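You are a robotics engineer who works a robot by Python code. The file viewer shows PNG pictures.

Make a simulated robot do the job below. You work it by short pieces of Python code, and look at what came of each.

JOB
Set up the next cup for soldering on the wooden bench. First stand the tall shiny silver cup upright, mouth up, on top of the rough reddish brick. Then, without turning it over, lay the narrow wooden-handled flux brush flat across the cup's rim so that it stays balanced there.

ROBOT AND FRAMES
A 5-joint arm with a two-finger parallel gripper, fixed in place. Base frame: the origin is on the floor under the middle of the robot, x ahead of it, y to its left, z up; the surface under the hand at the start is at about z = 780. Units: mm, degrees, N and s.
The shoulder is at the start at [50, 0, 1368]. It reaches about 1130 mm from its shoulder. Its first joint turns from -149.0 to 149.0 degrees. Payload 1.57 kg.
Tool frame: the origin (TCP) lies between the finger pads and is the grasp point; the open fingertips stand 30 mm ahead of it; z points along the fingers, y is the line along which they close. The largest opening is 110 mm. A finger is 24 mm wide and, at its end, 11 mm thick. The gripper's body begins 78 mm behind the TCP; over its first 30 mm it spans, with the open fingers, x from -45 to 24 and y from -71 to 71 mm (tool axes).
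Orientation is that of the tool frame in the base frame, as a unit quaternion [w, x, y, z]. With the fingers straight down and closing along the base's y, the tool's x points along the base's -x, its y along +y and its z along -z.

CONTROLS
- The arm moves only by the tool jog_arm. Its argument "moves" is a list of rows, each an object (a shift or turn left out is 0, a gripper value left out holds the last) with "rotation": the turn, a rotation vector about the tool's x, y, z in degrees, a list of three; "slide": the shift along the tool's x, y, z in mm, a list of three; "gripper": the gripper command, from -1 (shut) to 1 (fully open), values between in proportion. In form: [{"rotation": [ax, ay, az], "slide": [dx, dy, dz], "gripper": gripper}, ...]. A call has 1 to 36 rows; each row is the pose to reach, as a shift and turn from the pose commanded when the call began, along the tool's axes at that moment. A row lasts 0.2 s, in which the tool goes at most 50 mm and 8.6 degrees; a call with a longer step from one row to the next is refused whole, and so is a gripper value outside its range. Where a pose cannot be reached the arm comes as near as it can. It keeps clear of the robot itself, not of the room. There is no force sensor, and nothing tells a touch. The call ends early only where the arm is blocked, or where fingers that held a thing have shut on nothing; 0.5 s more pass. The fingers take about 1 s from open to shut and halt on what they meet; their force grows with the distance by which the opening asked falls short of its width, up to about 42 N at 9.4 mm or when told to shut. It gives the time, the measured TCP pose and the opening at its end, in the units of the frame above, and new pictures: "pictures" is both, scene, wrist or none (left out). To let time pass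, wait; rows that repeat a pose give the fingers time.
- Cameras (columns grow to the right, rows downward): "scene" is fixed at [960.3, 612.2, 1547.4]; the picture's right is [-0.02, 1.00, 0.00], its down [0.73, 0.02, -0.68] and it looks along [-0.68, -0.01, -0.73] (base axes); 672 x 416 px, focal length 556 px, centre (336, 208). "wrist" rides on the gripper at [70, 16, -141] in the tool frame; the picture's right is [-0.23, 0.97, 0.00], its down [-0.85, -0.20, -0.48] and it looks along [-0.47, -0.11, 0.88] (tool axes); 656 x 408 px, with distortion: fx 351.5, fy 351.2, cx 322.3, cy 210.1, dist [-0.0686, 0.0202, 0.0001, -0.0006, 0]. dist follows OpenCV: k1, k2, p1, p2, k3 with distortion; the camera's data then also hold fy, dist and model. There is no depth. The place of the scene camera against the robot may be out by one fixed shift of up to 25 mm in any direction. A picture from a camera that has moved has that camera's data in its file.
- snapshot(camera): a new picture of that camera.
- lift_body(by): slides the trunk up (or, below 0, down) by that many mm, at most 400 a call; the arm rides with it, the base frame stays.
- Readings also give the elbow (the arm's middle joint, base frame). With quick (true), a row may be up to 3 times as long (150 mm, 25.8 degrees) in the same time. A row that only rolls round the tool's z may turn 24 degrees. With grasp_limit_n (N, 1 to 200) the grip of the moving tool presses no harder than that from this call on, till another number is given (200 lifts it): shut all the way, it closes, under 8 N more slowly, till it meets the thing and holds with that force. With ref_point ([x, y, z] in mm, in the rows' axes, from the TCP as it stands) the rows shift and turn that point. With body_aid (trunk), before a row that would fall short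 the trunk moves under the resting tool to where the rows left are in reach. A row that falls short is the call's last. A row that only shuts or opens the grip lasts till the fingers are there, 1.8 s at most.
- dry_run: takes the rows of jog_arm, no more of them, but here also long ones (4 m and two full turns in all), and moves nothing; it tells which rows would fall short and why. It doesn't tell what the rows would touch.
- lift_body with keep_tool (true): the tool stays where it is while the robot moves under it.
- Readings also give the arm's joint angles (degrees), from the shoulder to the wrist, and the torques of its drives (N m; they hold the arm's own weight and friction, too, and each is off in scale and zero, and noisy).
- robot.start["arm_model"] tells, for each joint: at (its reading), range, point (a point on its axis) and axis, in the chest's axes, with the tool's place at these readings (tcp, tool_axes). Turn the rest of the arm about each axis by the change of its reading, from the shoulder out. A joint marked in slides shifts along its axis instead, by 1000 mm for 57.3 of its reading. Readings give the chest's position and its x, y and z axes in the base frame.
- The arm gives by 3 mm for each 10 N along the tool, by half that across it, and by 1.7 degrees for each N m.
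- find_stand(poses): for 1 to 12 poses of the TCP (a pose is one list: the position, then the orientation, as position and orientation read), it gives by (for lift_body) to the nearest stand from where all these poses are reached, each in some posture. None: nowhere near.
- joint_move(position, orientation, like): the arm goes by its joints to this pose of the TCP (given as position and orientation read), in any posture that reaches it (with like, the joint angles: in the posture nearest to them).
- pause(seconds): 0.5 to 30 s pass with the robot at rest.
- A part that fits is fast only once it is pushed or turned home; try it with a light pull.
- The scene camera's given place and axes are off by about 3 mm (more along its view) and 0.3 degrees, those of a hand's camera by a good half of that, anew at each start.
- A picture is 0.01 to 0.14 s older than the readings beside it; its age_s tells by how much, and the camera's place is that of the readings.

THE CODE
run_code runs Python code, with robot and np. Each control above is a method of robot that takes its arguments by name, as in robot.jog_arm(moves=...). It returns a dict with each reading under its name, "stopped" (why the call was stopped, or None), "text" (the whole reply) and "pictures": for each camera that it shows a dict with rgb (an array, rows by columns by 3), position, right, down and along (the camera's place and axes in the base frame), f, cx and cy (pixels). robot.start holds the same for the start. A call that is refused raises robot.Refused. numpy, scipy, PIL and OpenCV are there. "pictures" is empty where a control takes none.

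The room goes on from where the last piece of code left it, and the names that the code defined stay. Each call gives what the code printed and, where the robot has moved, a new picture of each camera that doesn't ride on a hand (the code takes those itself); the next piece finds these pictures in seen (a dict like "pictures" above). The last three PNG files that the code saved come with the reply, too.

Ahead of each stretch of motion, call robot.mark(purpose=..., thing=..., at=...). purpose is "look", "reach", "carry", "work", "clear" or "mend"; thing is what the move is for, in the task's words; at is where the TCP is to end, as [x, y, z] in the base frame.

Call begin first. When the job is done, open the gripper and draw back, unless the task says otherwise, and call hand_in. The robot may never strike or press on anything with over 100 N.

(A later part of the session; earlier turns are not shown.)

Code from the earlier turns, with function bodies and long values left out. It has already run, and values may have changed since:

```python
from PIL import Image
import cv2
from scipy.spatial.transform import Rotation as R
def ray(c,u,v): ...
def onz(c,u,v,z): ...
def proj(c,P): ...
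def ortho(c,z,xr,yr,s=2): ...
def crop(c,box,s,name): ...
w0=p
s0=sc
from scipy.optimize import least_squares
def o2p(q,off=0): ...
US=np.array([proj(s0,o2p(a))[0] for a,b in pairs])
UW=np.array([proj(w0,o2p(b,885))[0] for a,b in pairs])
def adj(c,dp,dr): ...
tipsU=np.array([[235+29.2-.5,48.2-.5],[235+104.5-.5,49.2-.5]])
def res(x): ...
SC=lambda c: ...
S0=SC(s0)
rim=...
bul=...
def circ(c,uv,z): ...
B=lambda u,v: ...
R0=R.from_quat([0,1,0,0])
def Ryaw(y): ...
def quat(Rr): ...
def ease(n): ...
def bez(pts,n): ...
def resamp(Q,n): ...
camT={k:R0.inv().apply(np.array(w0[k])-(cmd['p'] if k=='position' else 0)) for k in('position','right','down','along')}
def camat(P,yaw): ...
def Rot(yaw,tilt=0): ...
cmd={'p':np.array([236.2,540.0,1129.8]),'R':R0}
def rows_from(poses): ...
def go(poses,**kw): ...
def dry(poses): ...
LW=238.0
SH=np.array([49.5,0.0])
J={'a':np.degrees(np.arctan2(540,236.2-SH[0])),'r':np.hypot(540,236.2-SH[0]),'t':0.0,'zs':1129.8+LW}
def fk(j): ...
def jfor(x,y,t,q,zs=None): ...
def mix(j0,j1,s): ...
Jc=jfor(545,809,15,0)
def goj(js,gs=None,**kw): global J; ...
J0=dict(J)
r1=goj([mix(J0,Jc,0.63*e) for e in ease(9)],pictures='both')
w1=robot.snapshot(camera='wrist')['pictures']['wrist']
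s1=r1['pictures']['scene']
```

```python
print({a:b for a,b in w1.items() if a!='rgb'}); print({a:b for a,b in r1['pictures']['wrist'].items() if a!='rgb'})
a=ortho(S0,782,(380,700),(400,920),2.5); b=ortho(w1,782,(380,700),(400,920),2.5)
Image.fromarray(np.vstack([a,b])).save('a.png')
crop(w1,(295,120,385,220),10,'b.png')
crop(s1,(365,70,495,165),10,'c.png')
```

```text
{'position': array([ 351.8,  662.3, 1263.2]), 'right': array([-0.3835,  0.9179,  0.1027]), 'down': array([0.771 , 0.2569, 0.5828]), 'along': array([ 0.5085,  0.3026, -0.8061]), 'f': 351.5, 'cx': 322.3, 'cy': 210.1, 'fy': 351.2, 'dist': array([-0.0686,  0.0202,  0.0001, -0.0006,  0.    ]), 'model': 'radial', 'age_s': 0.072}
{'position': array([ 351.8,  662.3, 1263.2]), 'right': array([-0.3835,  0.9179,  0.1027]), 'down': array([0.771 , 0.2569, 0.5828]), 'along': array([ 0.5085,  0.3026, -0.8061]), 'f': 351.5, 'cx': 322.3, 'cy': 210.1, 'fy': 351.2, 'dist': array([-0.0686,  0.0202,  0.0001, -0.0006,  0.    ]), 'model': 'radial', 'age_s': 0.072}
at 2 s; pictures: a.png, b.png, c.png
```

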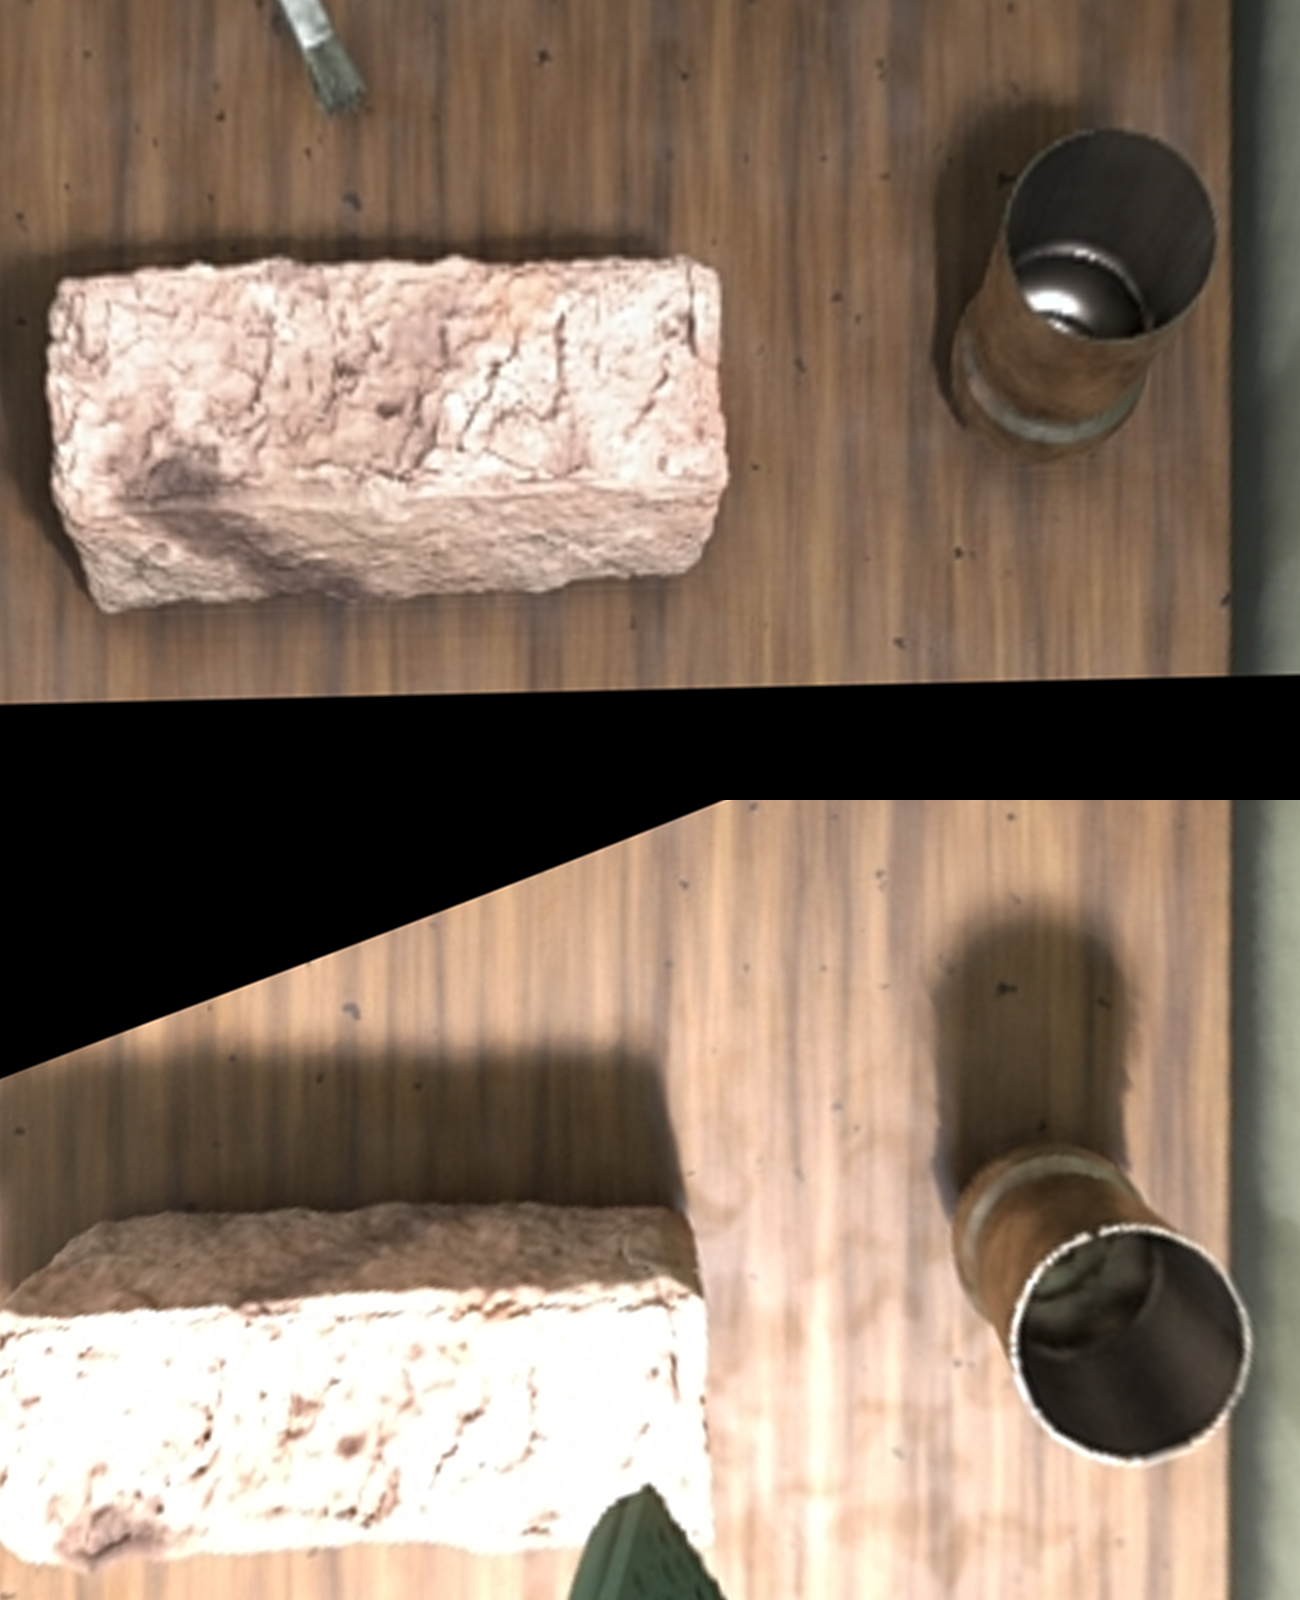

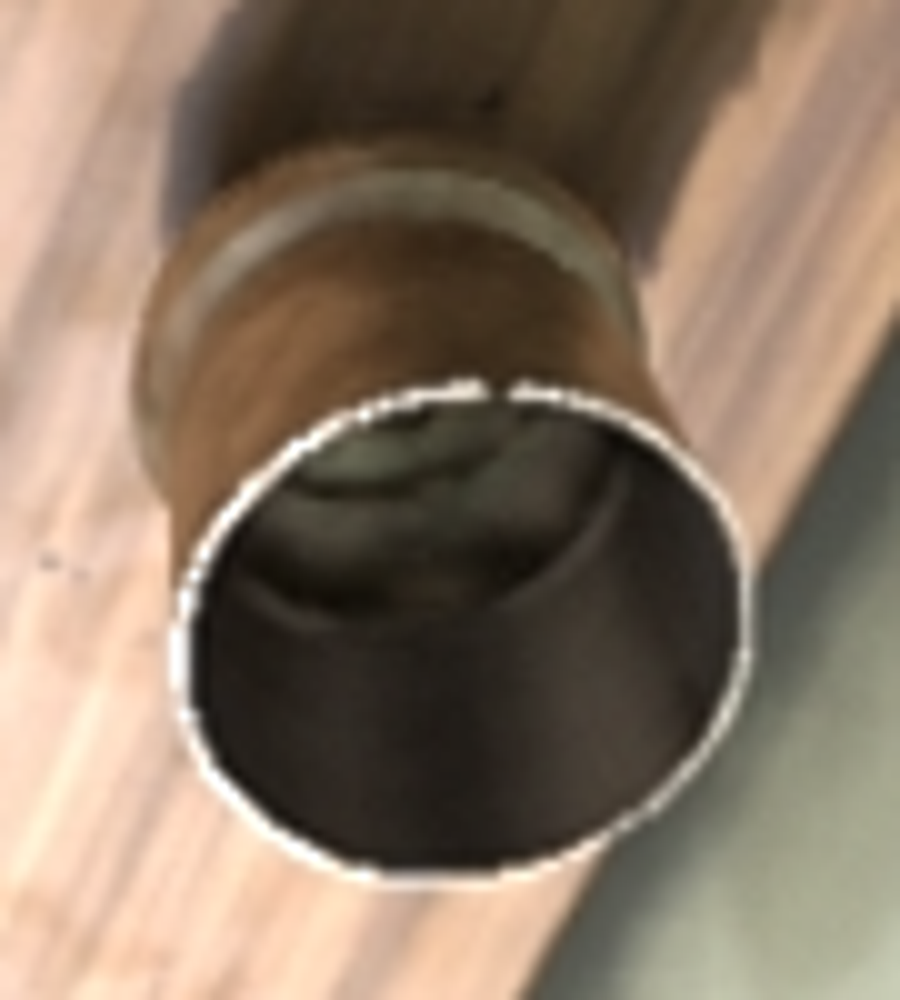

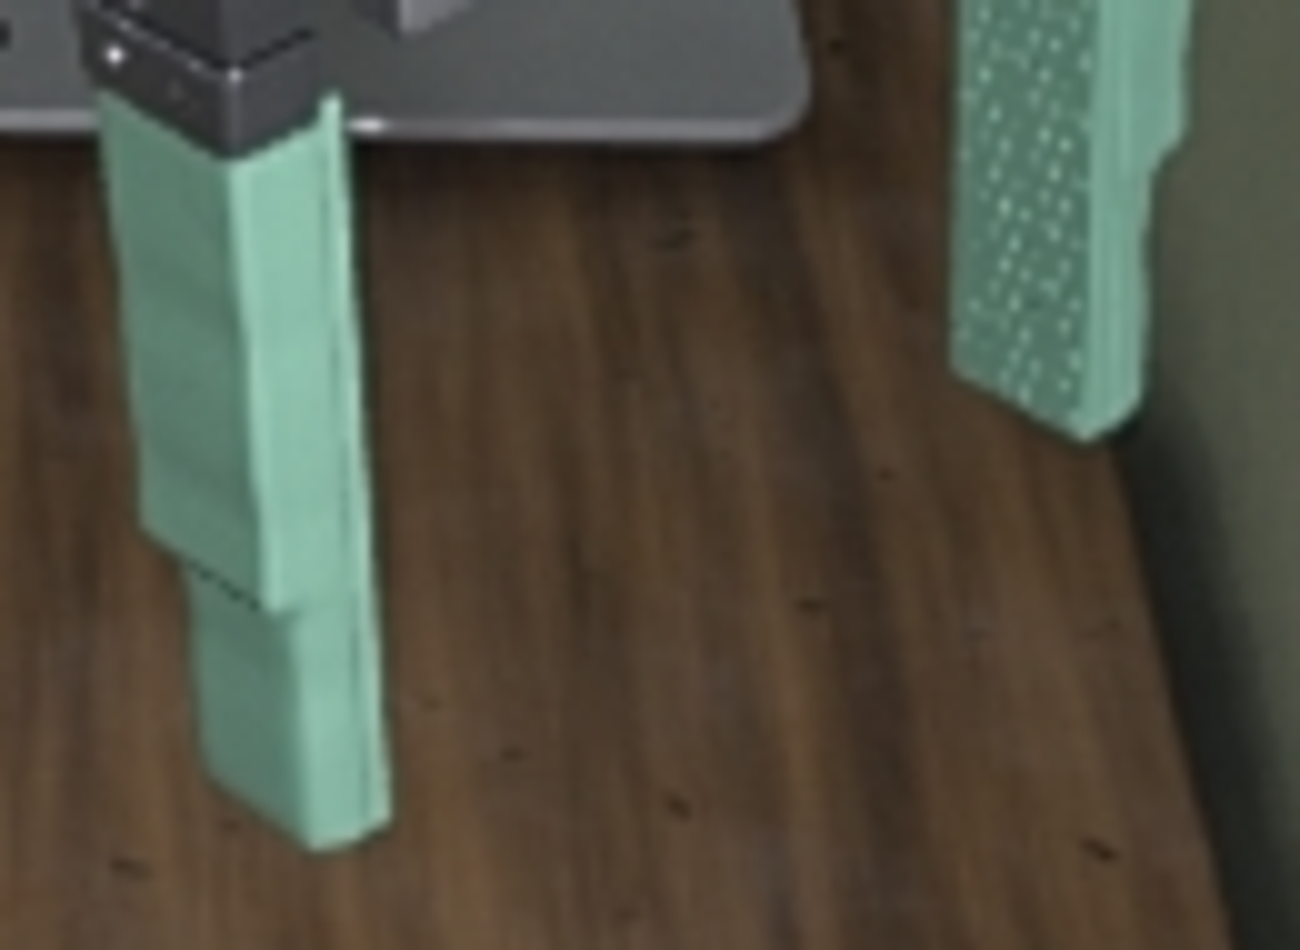

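```python
def adjc(c,dp,dr):
    M=np.stack([c['right'],c['down'],c['along']],1); return adj(c,M@dp,M@dr)
o2=lambda q,off=0:[380+(q[1]-off)/2.5,400+q[0]/2.5,782]
pairs1=[((351,201),(351,1010)),((21,322),(19,1131)),((684,76),(684,885)),((881,66),(881,876)),((1006,178),(1007,989)),((837,297),(837,1107)),((800,367),(799,1175)),((958,553),(958,1363)),((899,642),(898,1452)),((1011,8),(1011,817))]
US1=np.array([proj(S0,o2(a))[0] for a,b in pairs1]); UW1=np.array([proj(w1,o2(b,800))[0] for a,b in pairs1])
bp=[((387,410),(350,1445)),((345,371),(298,1407)),((497,365),(470,1415)),((690,320),(674,1365)),((400,478),(368,1522))]
BS=np.array([proj(S0,o2(a))[0] for a,b in bp]); BW=np.array([proj(w1,o2(b,800))[0] for a,b in bp])
def pose(r):
    q=r['orientation']; return np.array(r['position']),R.from_quat([q[1],q[2],q[3],q[0]])
P1,R1=pose(r1)
tP1=P1+R1.apply([[-11.5,55,30],[11.5,55,30],[-11.5,-55,30]]); tU1=np.array([(1085,440),(953,372),(392,825)])/10+[365,70]-.5
tipsP=np.array([[247.7,485,1099.8],[247.7,595,1099.8]])
print('wrist tips',2*proj(w1,P1+R1.apply([[12,55,30],[-12,55,30],[12,-55,30],[-12,-55,30]]))+1)
views=[(w0,UW,US),(w1,UW1,US1)]
tips=[(tipsP,tipsU),(tP1,tU1)]
def res(x):
    cs=adj(s0,x[:3],x[3:6]); z=x[12]; r=[]
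    for i,(w,uw,us) in enumerate(views):
        e=x[13+6*i:19+6*i]
        cw=adj(adjc(w,x[6:9],x[9:12]),e[:3],e[3:])
        P=np.array([onz(cw,u,v,z) for u,v in uw]); r+=[((proj(cs,P)-us)/0.4).ravel(),e[:3]/.5,e[3:]/.08]
    for P,U in tips: r.append(((proj(cs,P)-U)/0.8).ravel())
    return np.concatenate(r+[x[:3]/15,x[3:6]/.3,x[6:9]/2,x[9:12]/.18,[(z-780)/5]])
f=least_squares(res,np.r_[np.zeros(12),780,np.zeros(12)]); np.set_printoptions(suppress=True); print(f.x.round(2)); print(f.fun.round(1))
print(np.sqrt(np.diag(np.linalg.inv(f.jac.T@f.jac))).round(2))
SC=lambda c: adj(c,f.x[:3],f.x[3:6]); WC=lambda c: adjc(c,f.x[6:9],f.x[9:12])
S0=SC(s0); W0=adj(WC(w0),f.x[13:16],f.x[16:19]); W1=adj(WC(w1),f.x[19:22],f.x[22:25]); ZT=f.x[12]
def tri(obs):
    A=np.zeros((3,3));b=np.zeros(3)
    for c,uv in obs:
        d=ray(c,*uv);M=np.eye(3)-np.outer(d,d);A+=M;b+=M@c['position']
    P=np.linalg.solve(A,b); return P.round(1),[np.linalg.norm(proj(c,P)[0]-uv).round(1) for c,uv in obs]
for a,b in zip(BS,BW): print(tri([(S0,a),(W1,b)]))
rim1=np.array([(180,650),(200,570),(260,480),(350,415),(460,390),(560,395),(660,440),(730,530),(748,630),(715,740),(640,820),(540,868),(430,882),(320,860),(240,800),(195,730)])/10+[295,120]-.5
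bul1=np.array([(150,470),(132,380),(160,270),(230,185),(320,138),(410,128),(510,155),(590,215),(635,290)])/10+[295,120]-.5
def circ3(obs,z0):
    def rs(x): return np.concatenate([np.linalg.norm(np.array([onz(c,u,v,x[2]) for u,v in uv])[:,:2]-x[:2],axis=1)-x[3] for c,uv in obs])
    c,uv=obs[0]; P=onz(c,*uv.mean(0),z0)
    g=least_squares(rs,np.r_[P,35]); return g.x.round(1),g.fun.std().round(2)
print('rim',circ3([(S0,rim),(W1,rim1)],880)); print('bulge',circ3([(S0,bul),(W1,bul1)],800))
```

```text
wrist tips [[854.17040951 260.6119859 ]
 [862.73948475 347.36995218]
 [438.30694687 353.69590872]
 [469.21128343 430.32767686]]
[  9.42  -6.24  -8.83   0.19  -0.21   0.11   1.04  -0.74  -1.06   0.08
   0.17  -0.02 780.84  -0.08   0.15   0.09   0.04   0.02  -0.     0.07
  -0.03  -0.06  -0.01  -0.01   0.02]
[ 0.   0.4  0.8  0.1 -0.9  0.2 -0.1 -0.2 -0.3  0.   0.  -0.3 -0.6 -0.2
  0.2  0.4  0.1  0.1 -1.3  0.1  0.4  0.1 -0.   0.1 -0.2 -0.5  1.5  0.3
 -0.2  0.3  0.2  0.5  0.2 -0.   0.3 -0.1 -0.4 -0.   0.  -0.2 -0.   0.2
  0.8  0.7  0.2  0.2 -0.5 -0.9  0.3  0.1 -0.4 -0.  -0.1 -0.3  0.1 -0.1
 -0.1 -0.1 -0.2  0.2 -0.1 -0.1 -0.3  0.1 -0.1  0.5  0.3  0.1  0.6 -0.6
  0.6 -0.4 -0.6  0.6 -0.7  0.4  0.5 -0.4 -0.5  0.4  1.  -0.1  0.2]
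[2.21 2.01 2.51 0.12 0.14 0.13 1.2  1.56 0.96 0.13 0.13 0.12 1.85 0.48
 0.48 0.46 0.07 0.07 0.07 0.47 0.48 0.46 0.07 0.07 0.07]
(array([590.1, 561.1, 859.3]), [np.float64(0.1), np.float64(0.2)])
(array([576.7, 545.1, 860.8]), [np.float64(0.7), np.float64(0.8)])
(array([577. , 601.4, 864.5]), [np.float64(0.6), np.float64(0.8)])
(array([560.5, 669.7, 864.2]), [np.float64(0.1), np.float64(0.2)])
(array([615.3, 566.7, 860.3]), [np.float64(0.7), np.float64(0.9)])
rim (array([543.2, 813.5, 884.1,  36.9]), np.float64(0.35))
bulge (array([542.8, 813.3, 808.4,  37.7]), np.float64(0.44))
at 2 s; pictures: none, as the robot has not moved
```

```python
a=ortho(S0,862,(520,650),(425,700),5); b=ortho(W1,862,(520,650),(425,700),5)
for im in (a,b):
    for y in range(440,700,20):
        for x in range(540,650,20): cv2.circle(im,(int((y-425)*5),int((x-520)*5)),2,(0,0,255),-1)
Image.fromarray(np.vstack([a,b])).save('a.png')
def drawc(c,box,s,circs,name,pts=()):
    im=np.array(crop(c,box,s,name)); th=np.linspace(0,2*np.pi,90)
    for x,y,z,r in circs:
        uv=(proj(c,np.stack([x+r*np.cos(th),y+r*np.sin(th),z+0*th],1))+.5-box[:2])*s
        cv2.polylines(im,[uv.round().astype(np.int32)],True,(0,255,255),1)
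    for P in pts:
        uv=(proj(c,P)[0]+.5-box[:2])*s; cv2.circle(im,tuple(int(v) for v in uv.round()),3,(255,0,0),-1)
    Image.fromarray(im).save(name)
cs=[(543,813.4,884,37),(543,813.4,860,34.5),(543,813.4,825,33),(543,813.4,808,37.7),(543,813.4,783,20)]
drawc(S0,(440,270,540,370),10,cs,'b.png'); drawc(W1,(295,120,385,220),10,cs,'c.png')
```

```text
at 2 s; pictures: a.png, b.png, c.png
```

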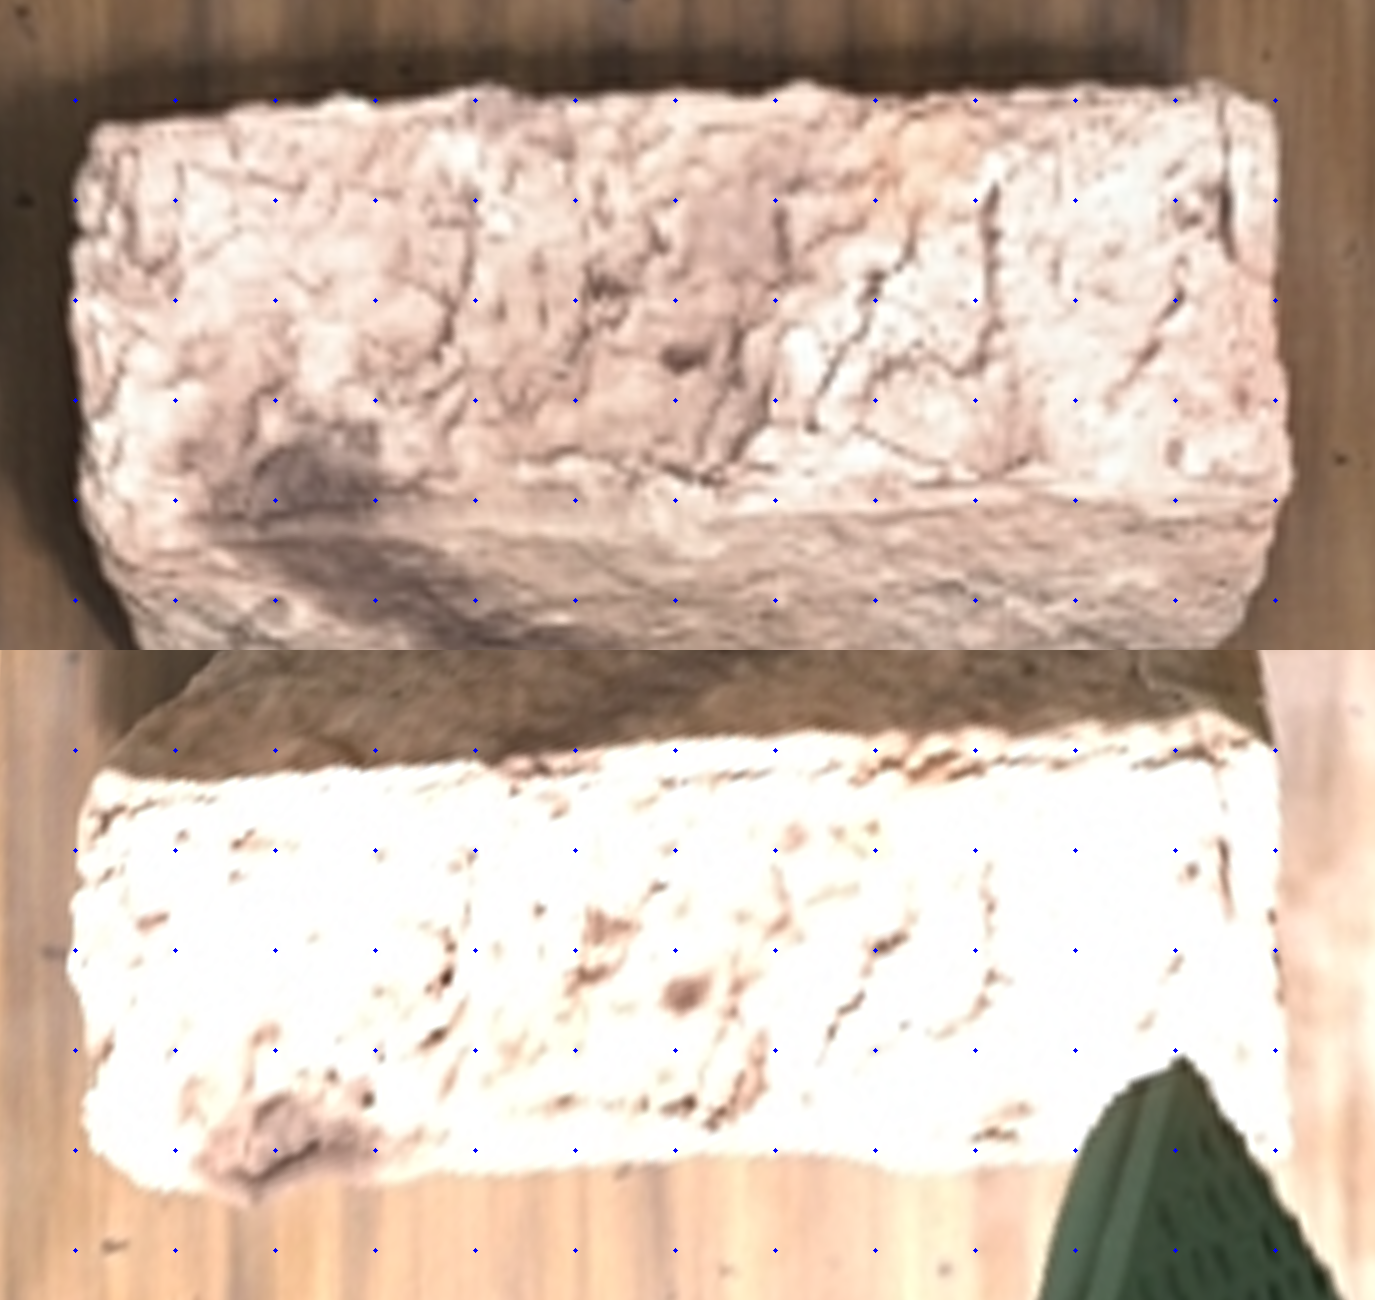

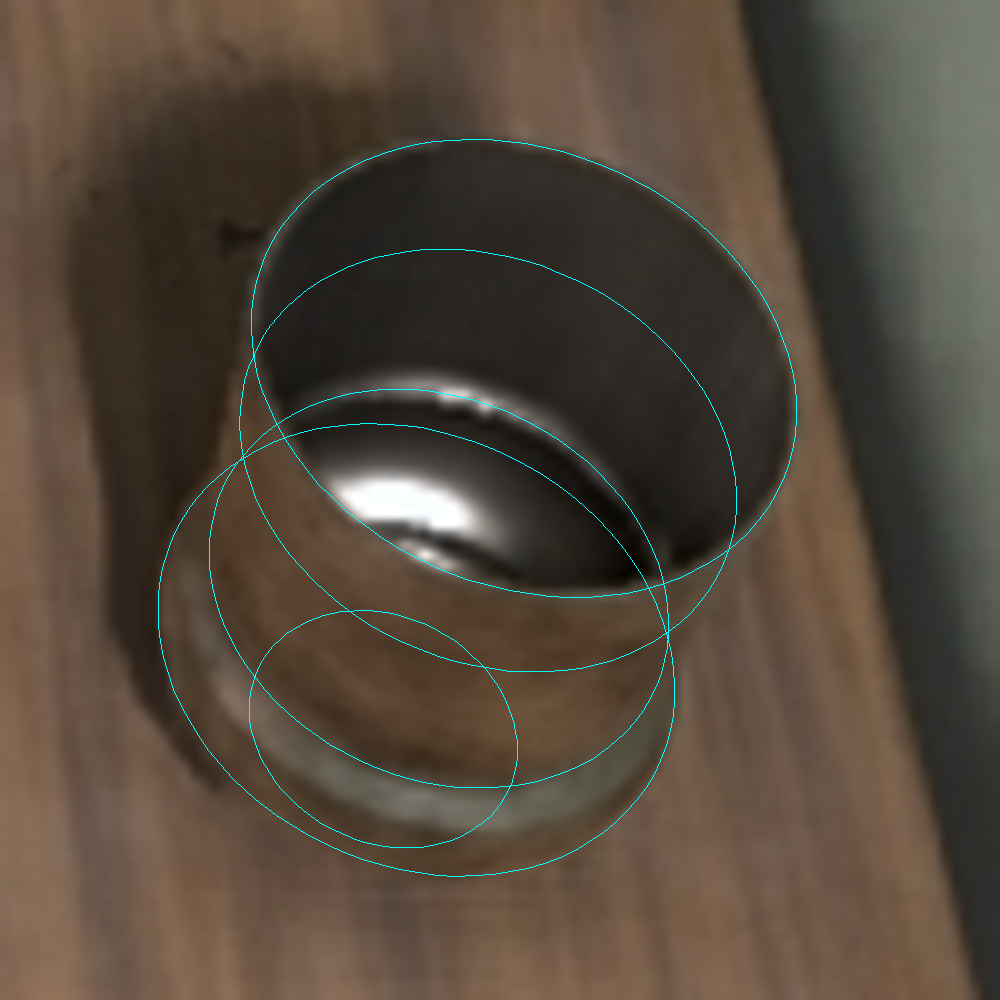

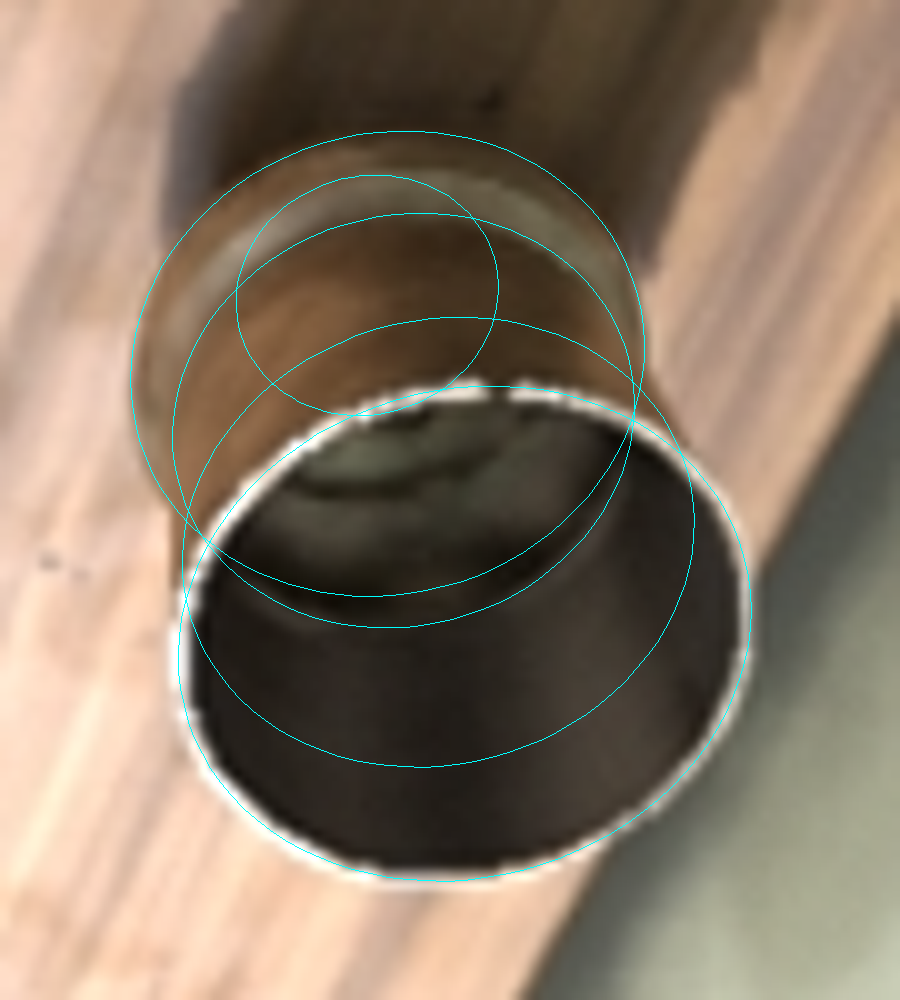

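```python
Jc=jfor(544,814.5,15,0); J0=dict(J)
js=[mix(J0,Jc,e) for e in ease(7)]
print(dry([fk(j)+(None,) for j in js]))
robot.mark(purpose='reach',thing='tall shiny silver cup',at=[544,814.5,868])
r2=goj(js,pictures='wrist'); print(fk(J)[0])
w2=r2['pictures']['wrist']
drawc(WC(w2),(0,0,656,408),2,cs[:1]+cs[3:4],'a.png')
```

```text
every row is in reach
clock: 4.4
position: [542.1, 815.5, 1137.5]
orientation: [0.114, -0.486, 0.864, 0.064]
width: 110.2
joint angles: [-58.9, 0.0, 0.0, 21.3, 0.0, -75.0, 0.0]
joint torques: [0.45, 0.08, -0.14, -0.07, 0.01, 0.38, -0.04]
elbow: [460.8, 677.6, 1365.7]
joints allow a turn about the tool's z of: [170.0, -170.0]
trunk travel left (down, up): [-863.0, 107.0]
chest position: [-0.8, 0.0, 1368.8]
chest axes: [[1.0, 0.0, 0.0001], [0.0, 1.0, 0.0], [-0.0001, 0.0, 1.0]]
stopped None
[ 544.          814.5        1137.90965334]
at 4 s; pictures: scene, a.png
```

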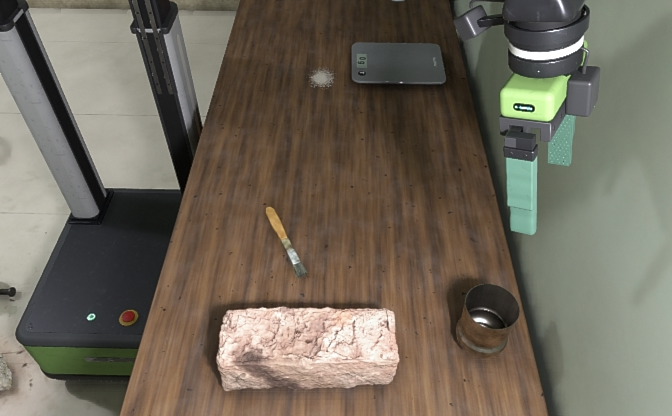

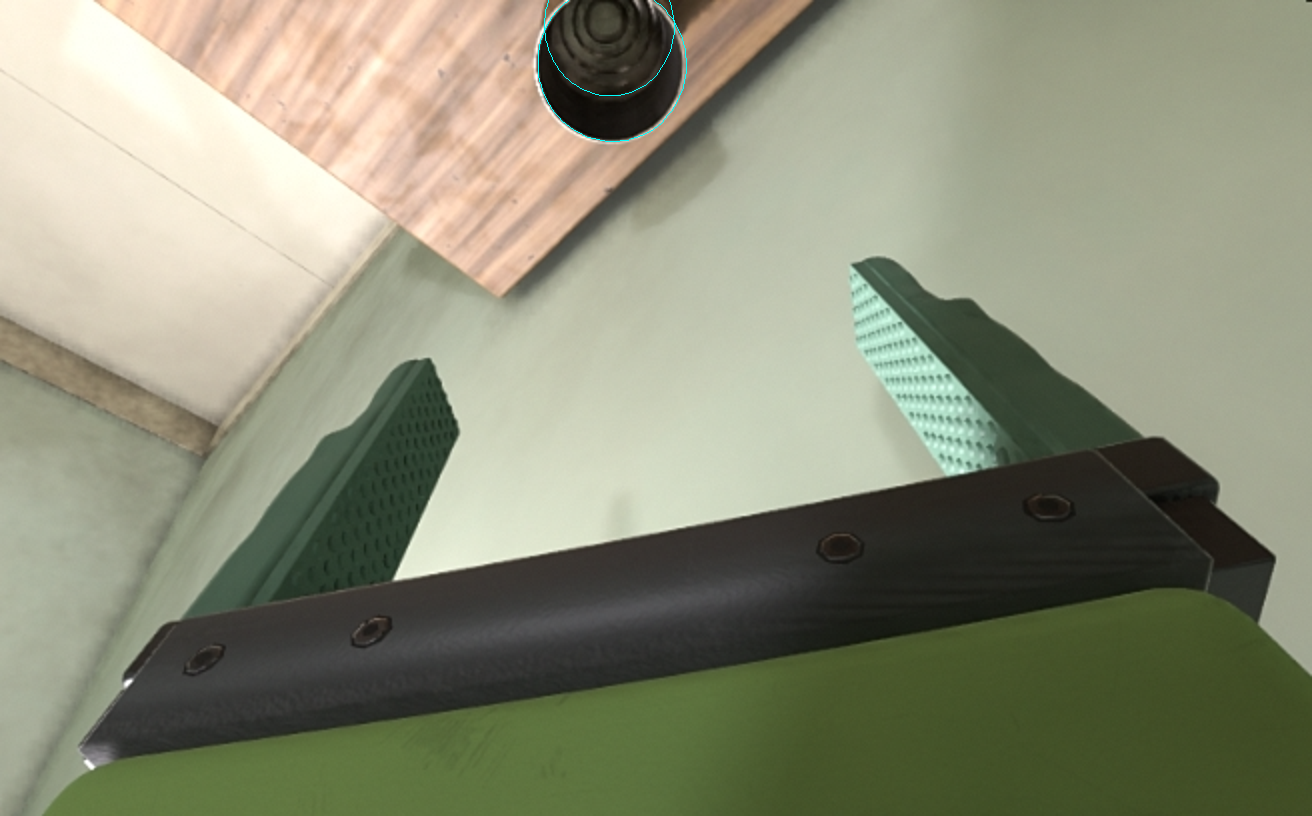

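```python
def lift(by):
    r=robot.lift_body(by=float(by)); print(r['text'],'\nstopped',r['stopped'])
    J['zs']+=by; cmd['p']=cmd['p']+[0,0,by]
    return r
r3=lift(-269.5)
w3=robot.snapshot(camera='wrist')['pictures']['wrist']
drawc(WC(w3),(0,0,656,408),2,cs[:1]+cs[3:4],'a.png')
```

```text
clock: 8.0
position: [542.3, 815.8, 868.1]
orientation: [0.114, -0.486, 0.864, 0.064]
width: 110.2
joint angles: [-58.9, 0.0, 0.0, 21.2, 0.0, -75.0, 0.1]
joint torques: [-0.08, 0.06, -0.15, 0.18, 0.0, 0.23, 0.01]
elbow: [459.2, 679.9, 1097.7]
trunk travel left (down, up): [-594.0, 376.0]
chest position: [0.0, 0.6, 1098.0]
chest axes: [[1.0, 0.0, 0.0001], [0.0, 1.0, 0.0], [-0.0001, 0.0, 1.0]] 
stopped None
at 8 s; pictures: scene, a.png
```

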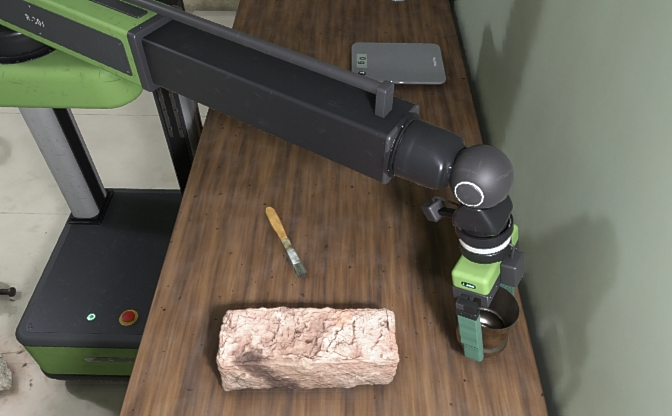

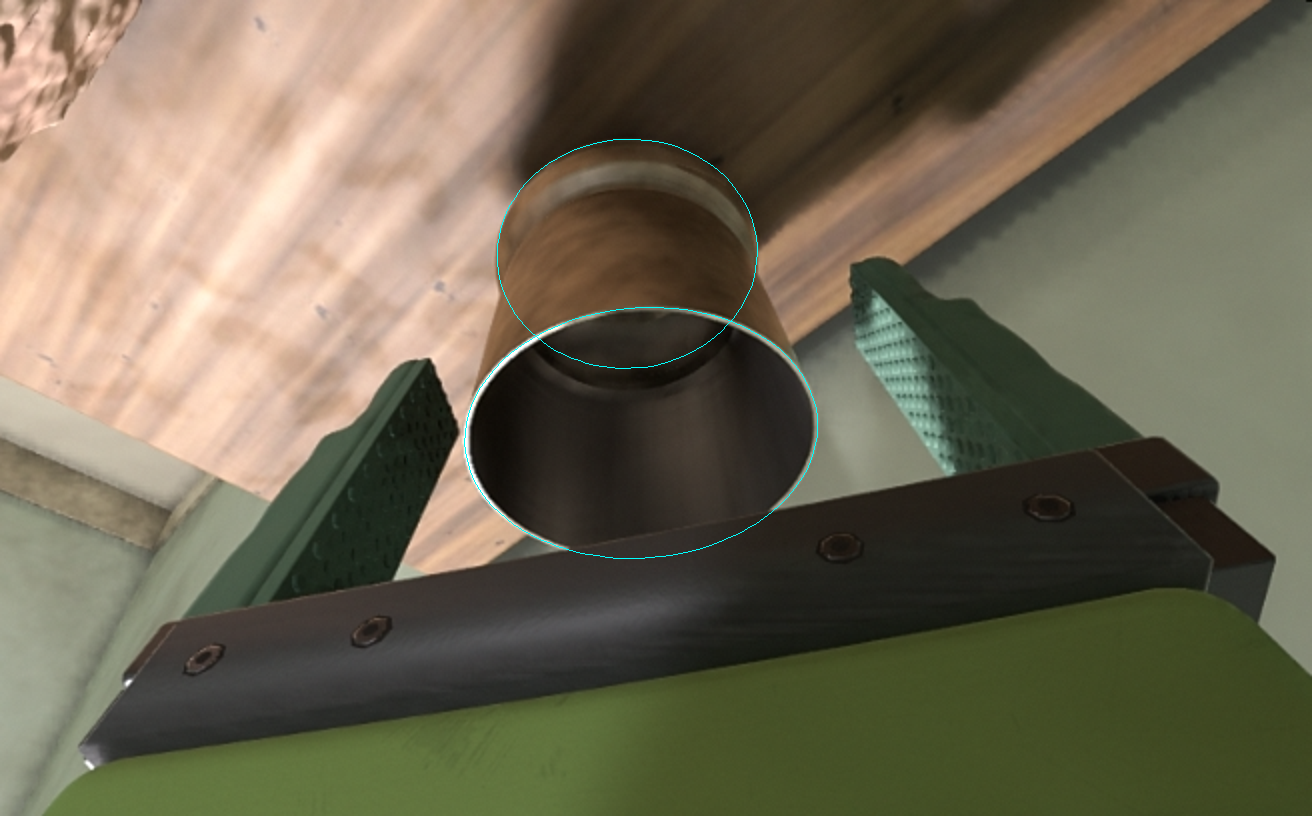

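```python
r4=goj([dict(J)],[-1],grasp_limit_n=20,pictures='wrist')
w4=r4['pictures']['wrist']
drawc(WC(w4),(0,0,656,408),2,cs[:1]+cs[3:4],'a.png')
```

```text
clock: 10.5
position: [541.9, 816.2, 868.0]
orientation: [0.113, -0.486, 0.864, 0.063]
width: 74.1
joint angles: [-58.9, 0.0, 0.0, 21.3, -0.1, -75.1, 0.1]
joint torques: [-0.64, 0.07, -0.14, -0.14, 0.02, 0.26, 0.0]
elbow: [459.2, 679.9, 1097.7]
joints allow a turn about the tool's z of: [170.0, -170.0]
trunk travel left (down, up): [-594.0, 376.0]
chest position: [0.1, 0.6, 1097.9]
chest axes: [[1.0, 0.0, 0.0001], [0.0, 1.0, 0.0], [-0.0001, 0.0, 1.0]]
stopped None
at 11 s; pictures: scene, a.png
```

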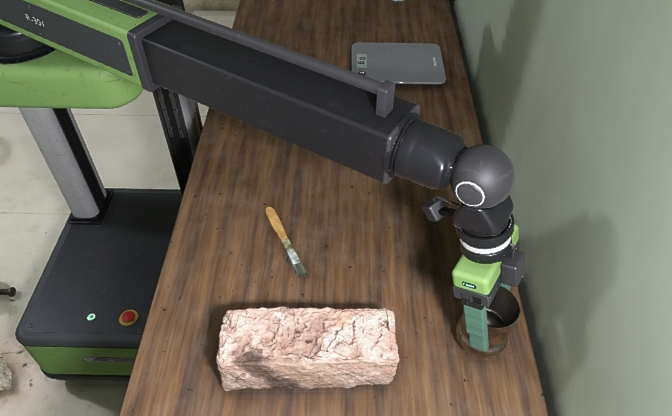

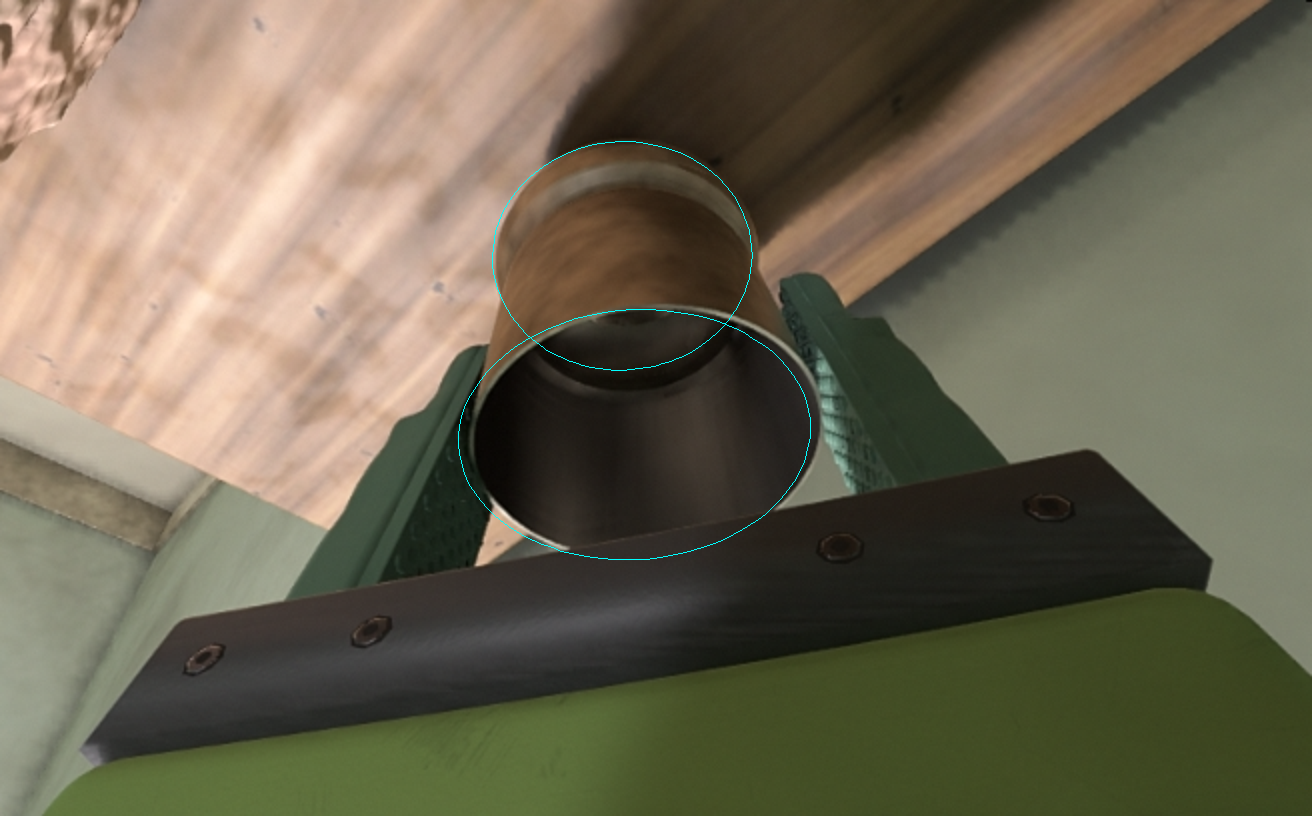

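```python
robot.mark(purpose='carry',thing='tall shiny silver cup',at=[581,570,951])
r5=lift(110)
w5=robot.snapshot(camera='wrist')['pictures']['wrist']; s5=robot.snapshot(camera='scene')['pictures']['scene']
P5,R5=pose(r5); P4,R4=pose(r4)
d=P5-P4
c5=[(541.1+d[0],814.6+d[1],z+d[2],r) for z,r in [(884,37),(808,37.7),(781,22)]]
drawc(WC(w5),(0,0,656,408),2,c5,'a.png'); drawc(SC(s5),(440,210,560,330),8,c5,'b.png'); crop(s5,(440,210,560,330),8,'c.png')
```

```text
clock: 12.3
position: [541.5, 815.1, 979.1]
orientation: [0.113, -0.486, 0.864, 0.063]
width: 74.0
joint angles: [-58.9, 0.0, 0.0, 21.3, -0.1, -75.1, 0.1]
joint torques: [-0.01, 0.07, -0.15, 0.19, -0.01, 0.3, 0.0]
elbow: [457.5, 677.3, 1207.6]
trunk travel left (down, up): [-704.0, 266.0]
chest position: [-0.4, 0.1, 1208.7]
chest axes: [[1.0, 0.0, 0.0001], [0.0, 1.0, -0.0002], [-0.0001, 0.0002, 1.0]] 
stopped None
at 12 s; pictures: scene, a.png, b.png, c.png
```

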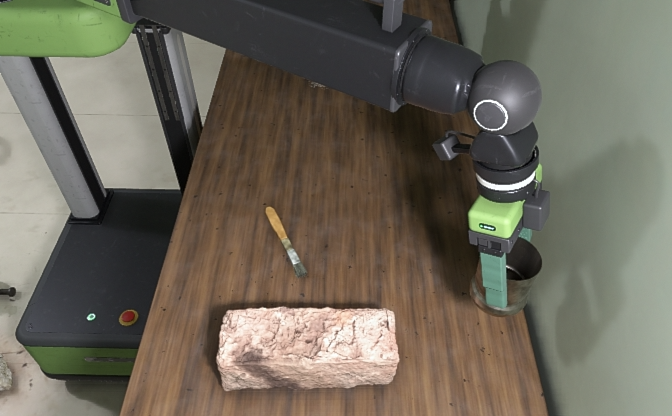

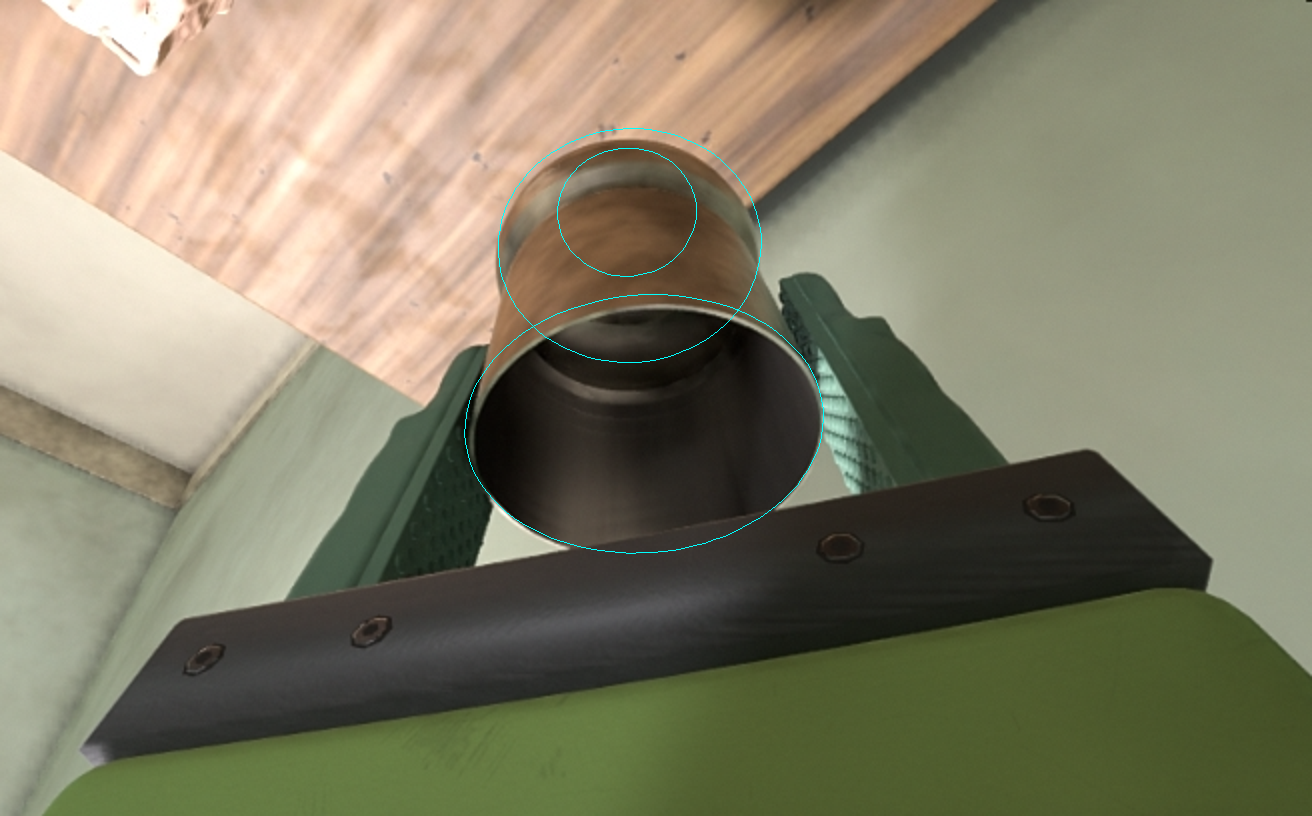

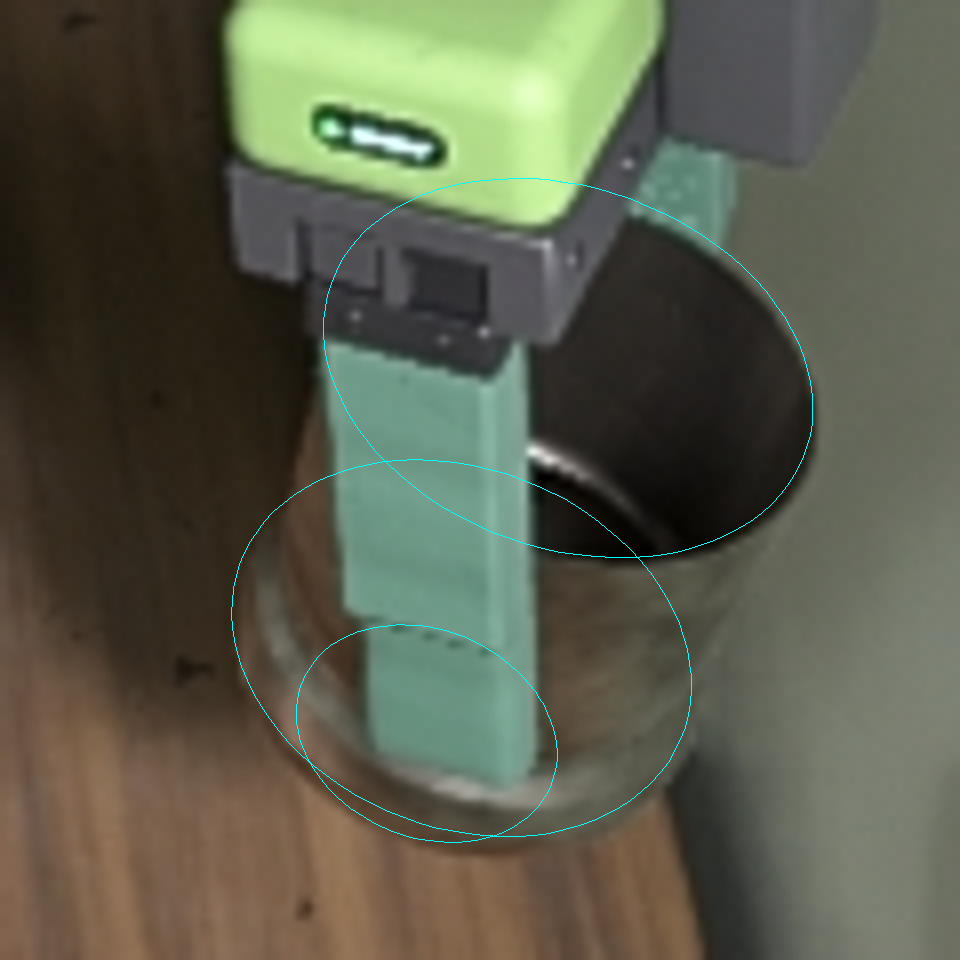

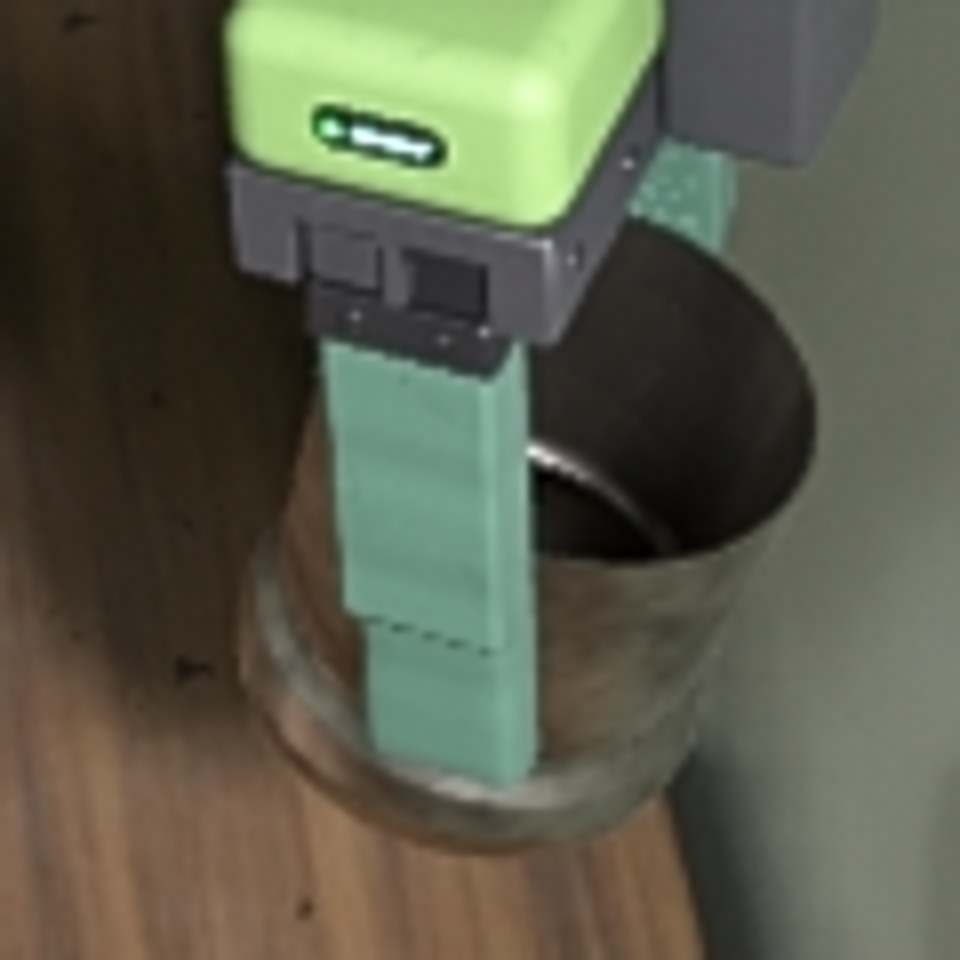

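```python
Jb=jfor(583.5,543,15,0); J0=dict(J)
js=[mix(J0,Jb,e) for e in ease(11)]
t=dry([fk(j)+(None,) for j in js]); print(t)
if 'every row' in t:
    robot.mark(purpose='carry',thing='tall shiny silver cup',at=[583,544,949])
    r6=goj(js,pictures='both'); print(fk(J)[0])
    w6=robot.snapshot(camera='wrist')['pictures']['wrist']; s6=r6['pictures']['scene']
    crop(w6,(0,0,656,408),2,'a.png'); crop(s6,(200,230,410,400),6,'b.png')
```

```text
every row is in reach
clock: 14.1
position: [562.8, 679.5, 978.4]
orientation: [0.117, -0.439, 0.889, 0.057]
width: 46.7
joint angles: [-53.0, 0.0, 0.0, 15.4, -0.2, -75.0, 0.3]
joint torques: [0.48, 0.06, -0.14, -0.03, 0.08, 0.38, -0.02]
elbow: [465.5, 551.4, 1207.6]
joints allow a turn about the tool's z of: [170.0, -170.0]
trunk travel left (down, up): [-704.0, 266.0]
chest position: [-0.4, -0.0, 1209.0]
chest axes: [[1.0, 0.0, 0.0001], [0.0, 1.0, -0.0001], [-0.0001, 0.0001, 1.0]]
stopped in row 6: the held thing left the tool; the commanded pose is now the measured one
stopped stopped in row 6: the held thing left the tool; the commanded pose is now the measured one
[544.         814.5        978.40965334]
at 15 s; pictures: scene, a.png, b.png
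```

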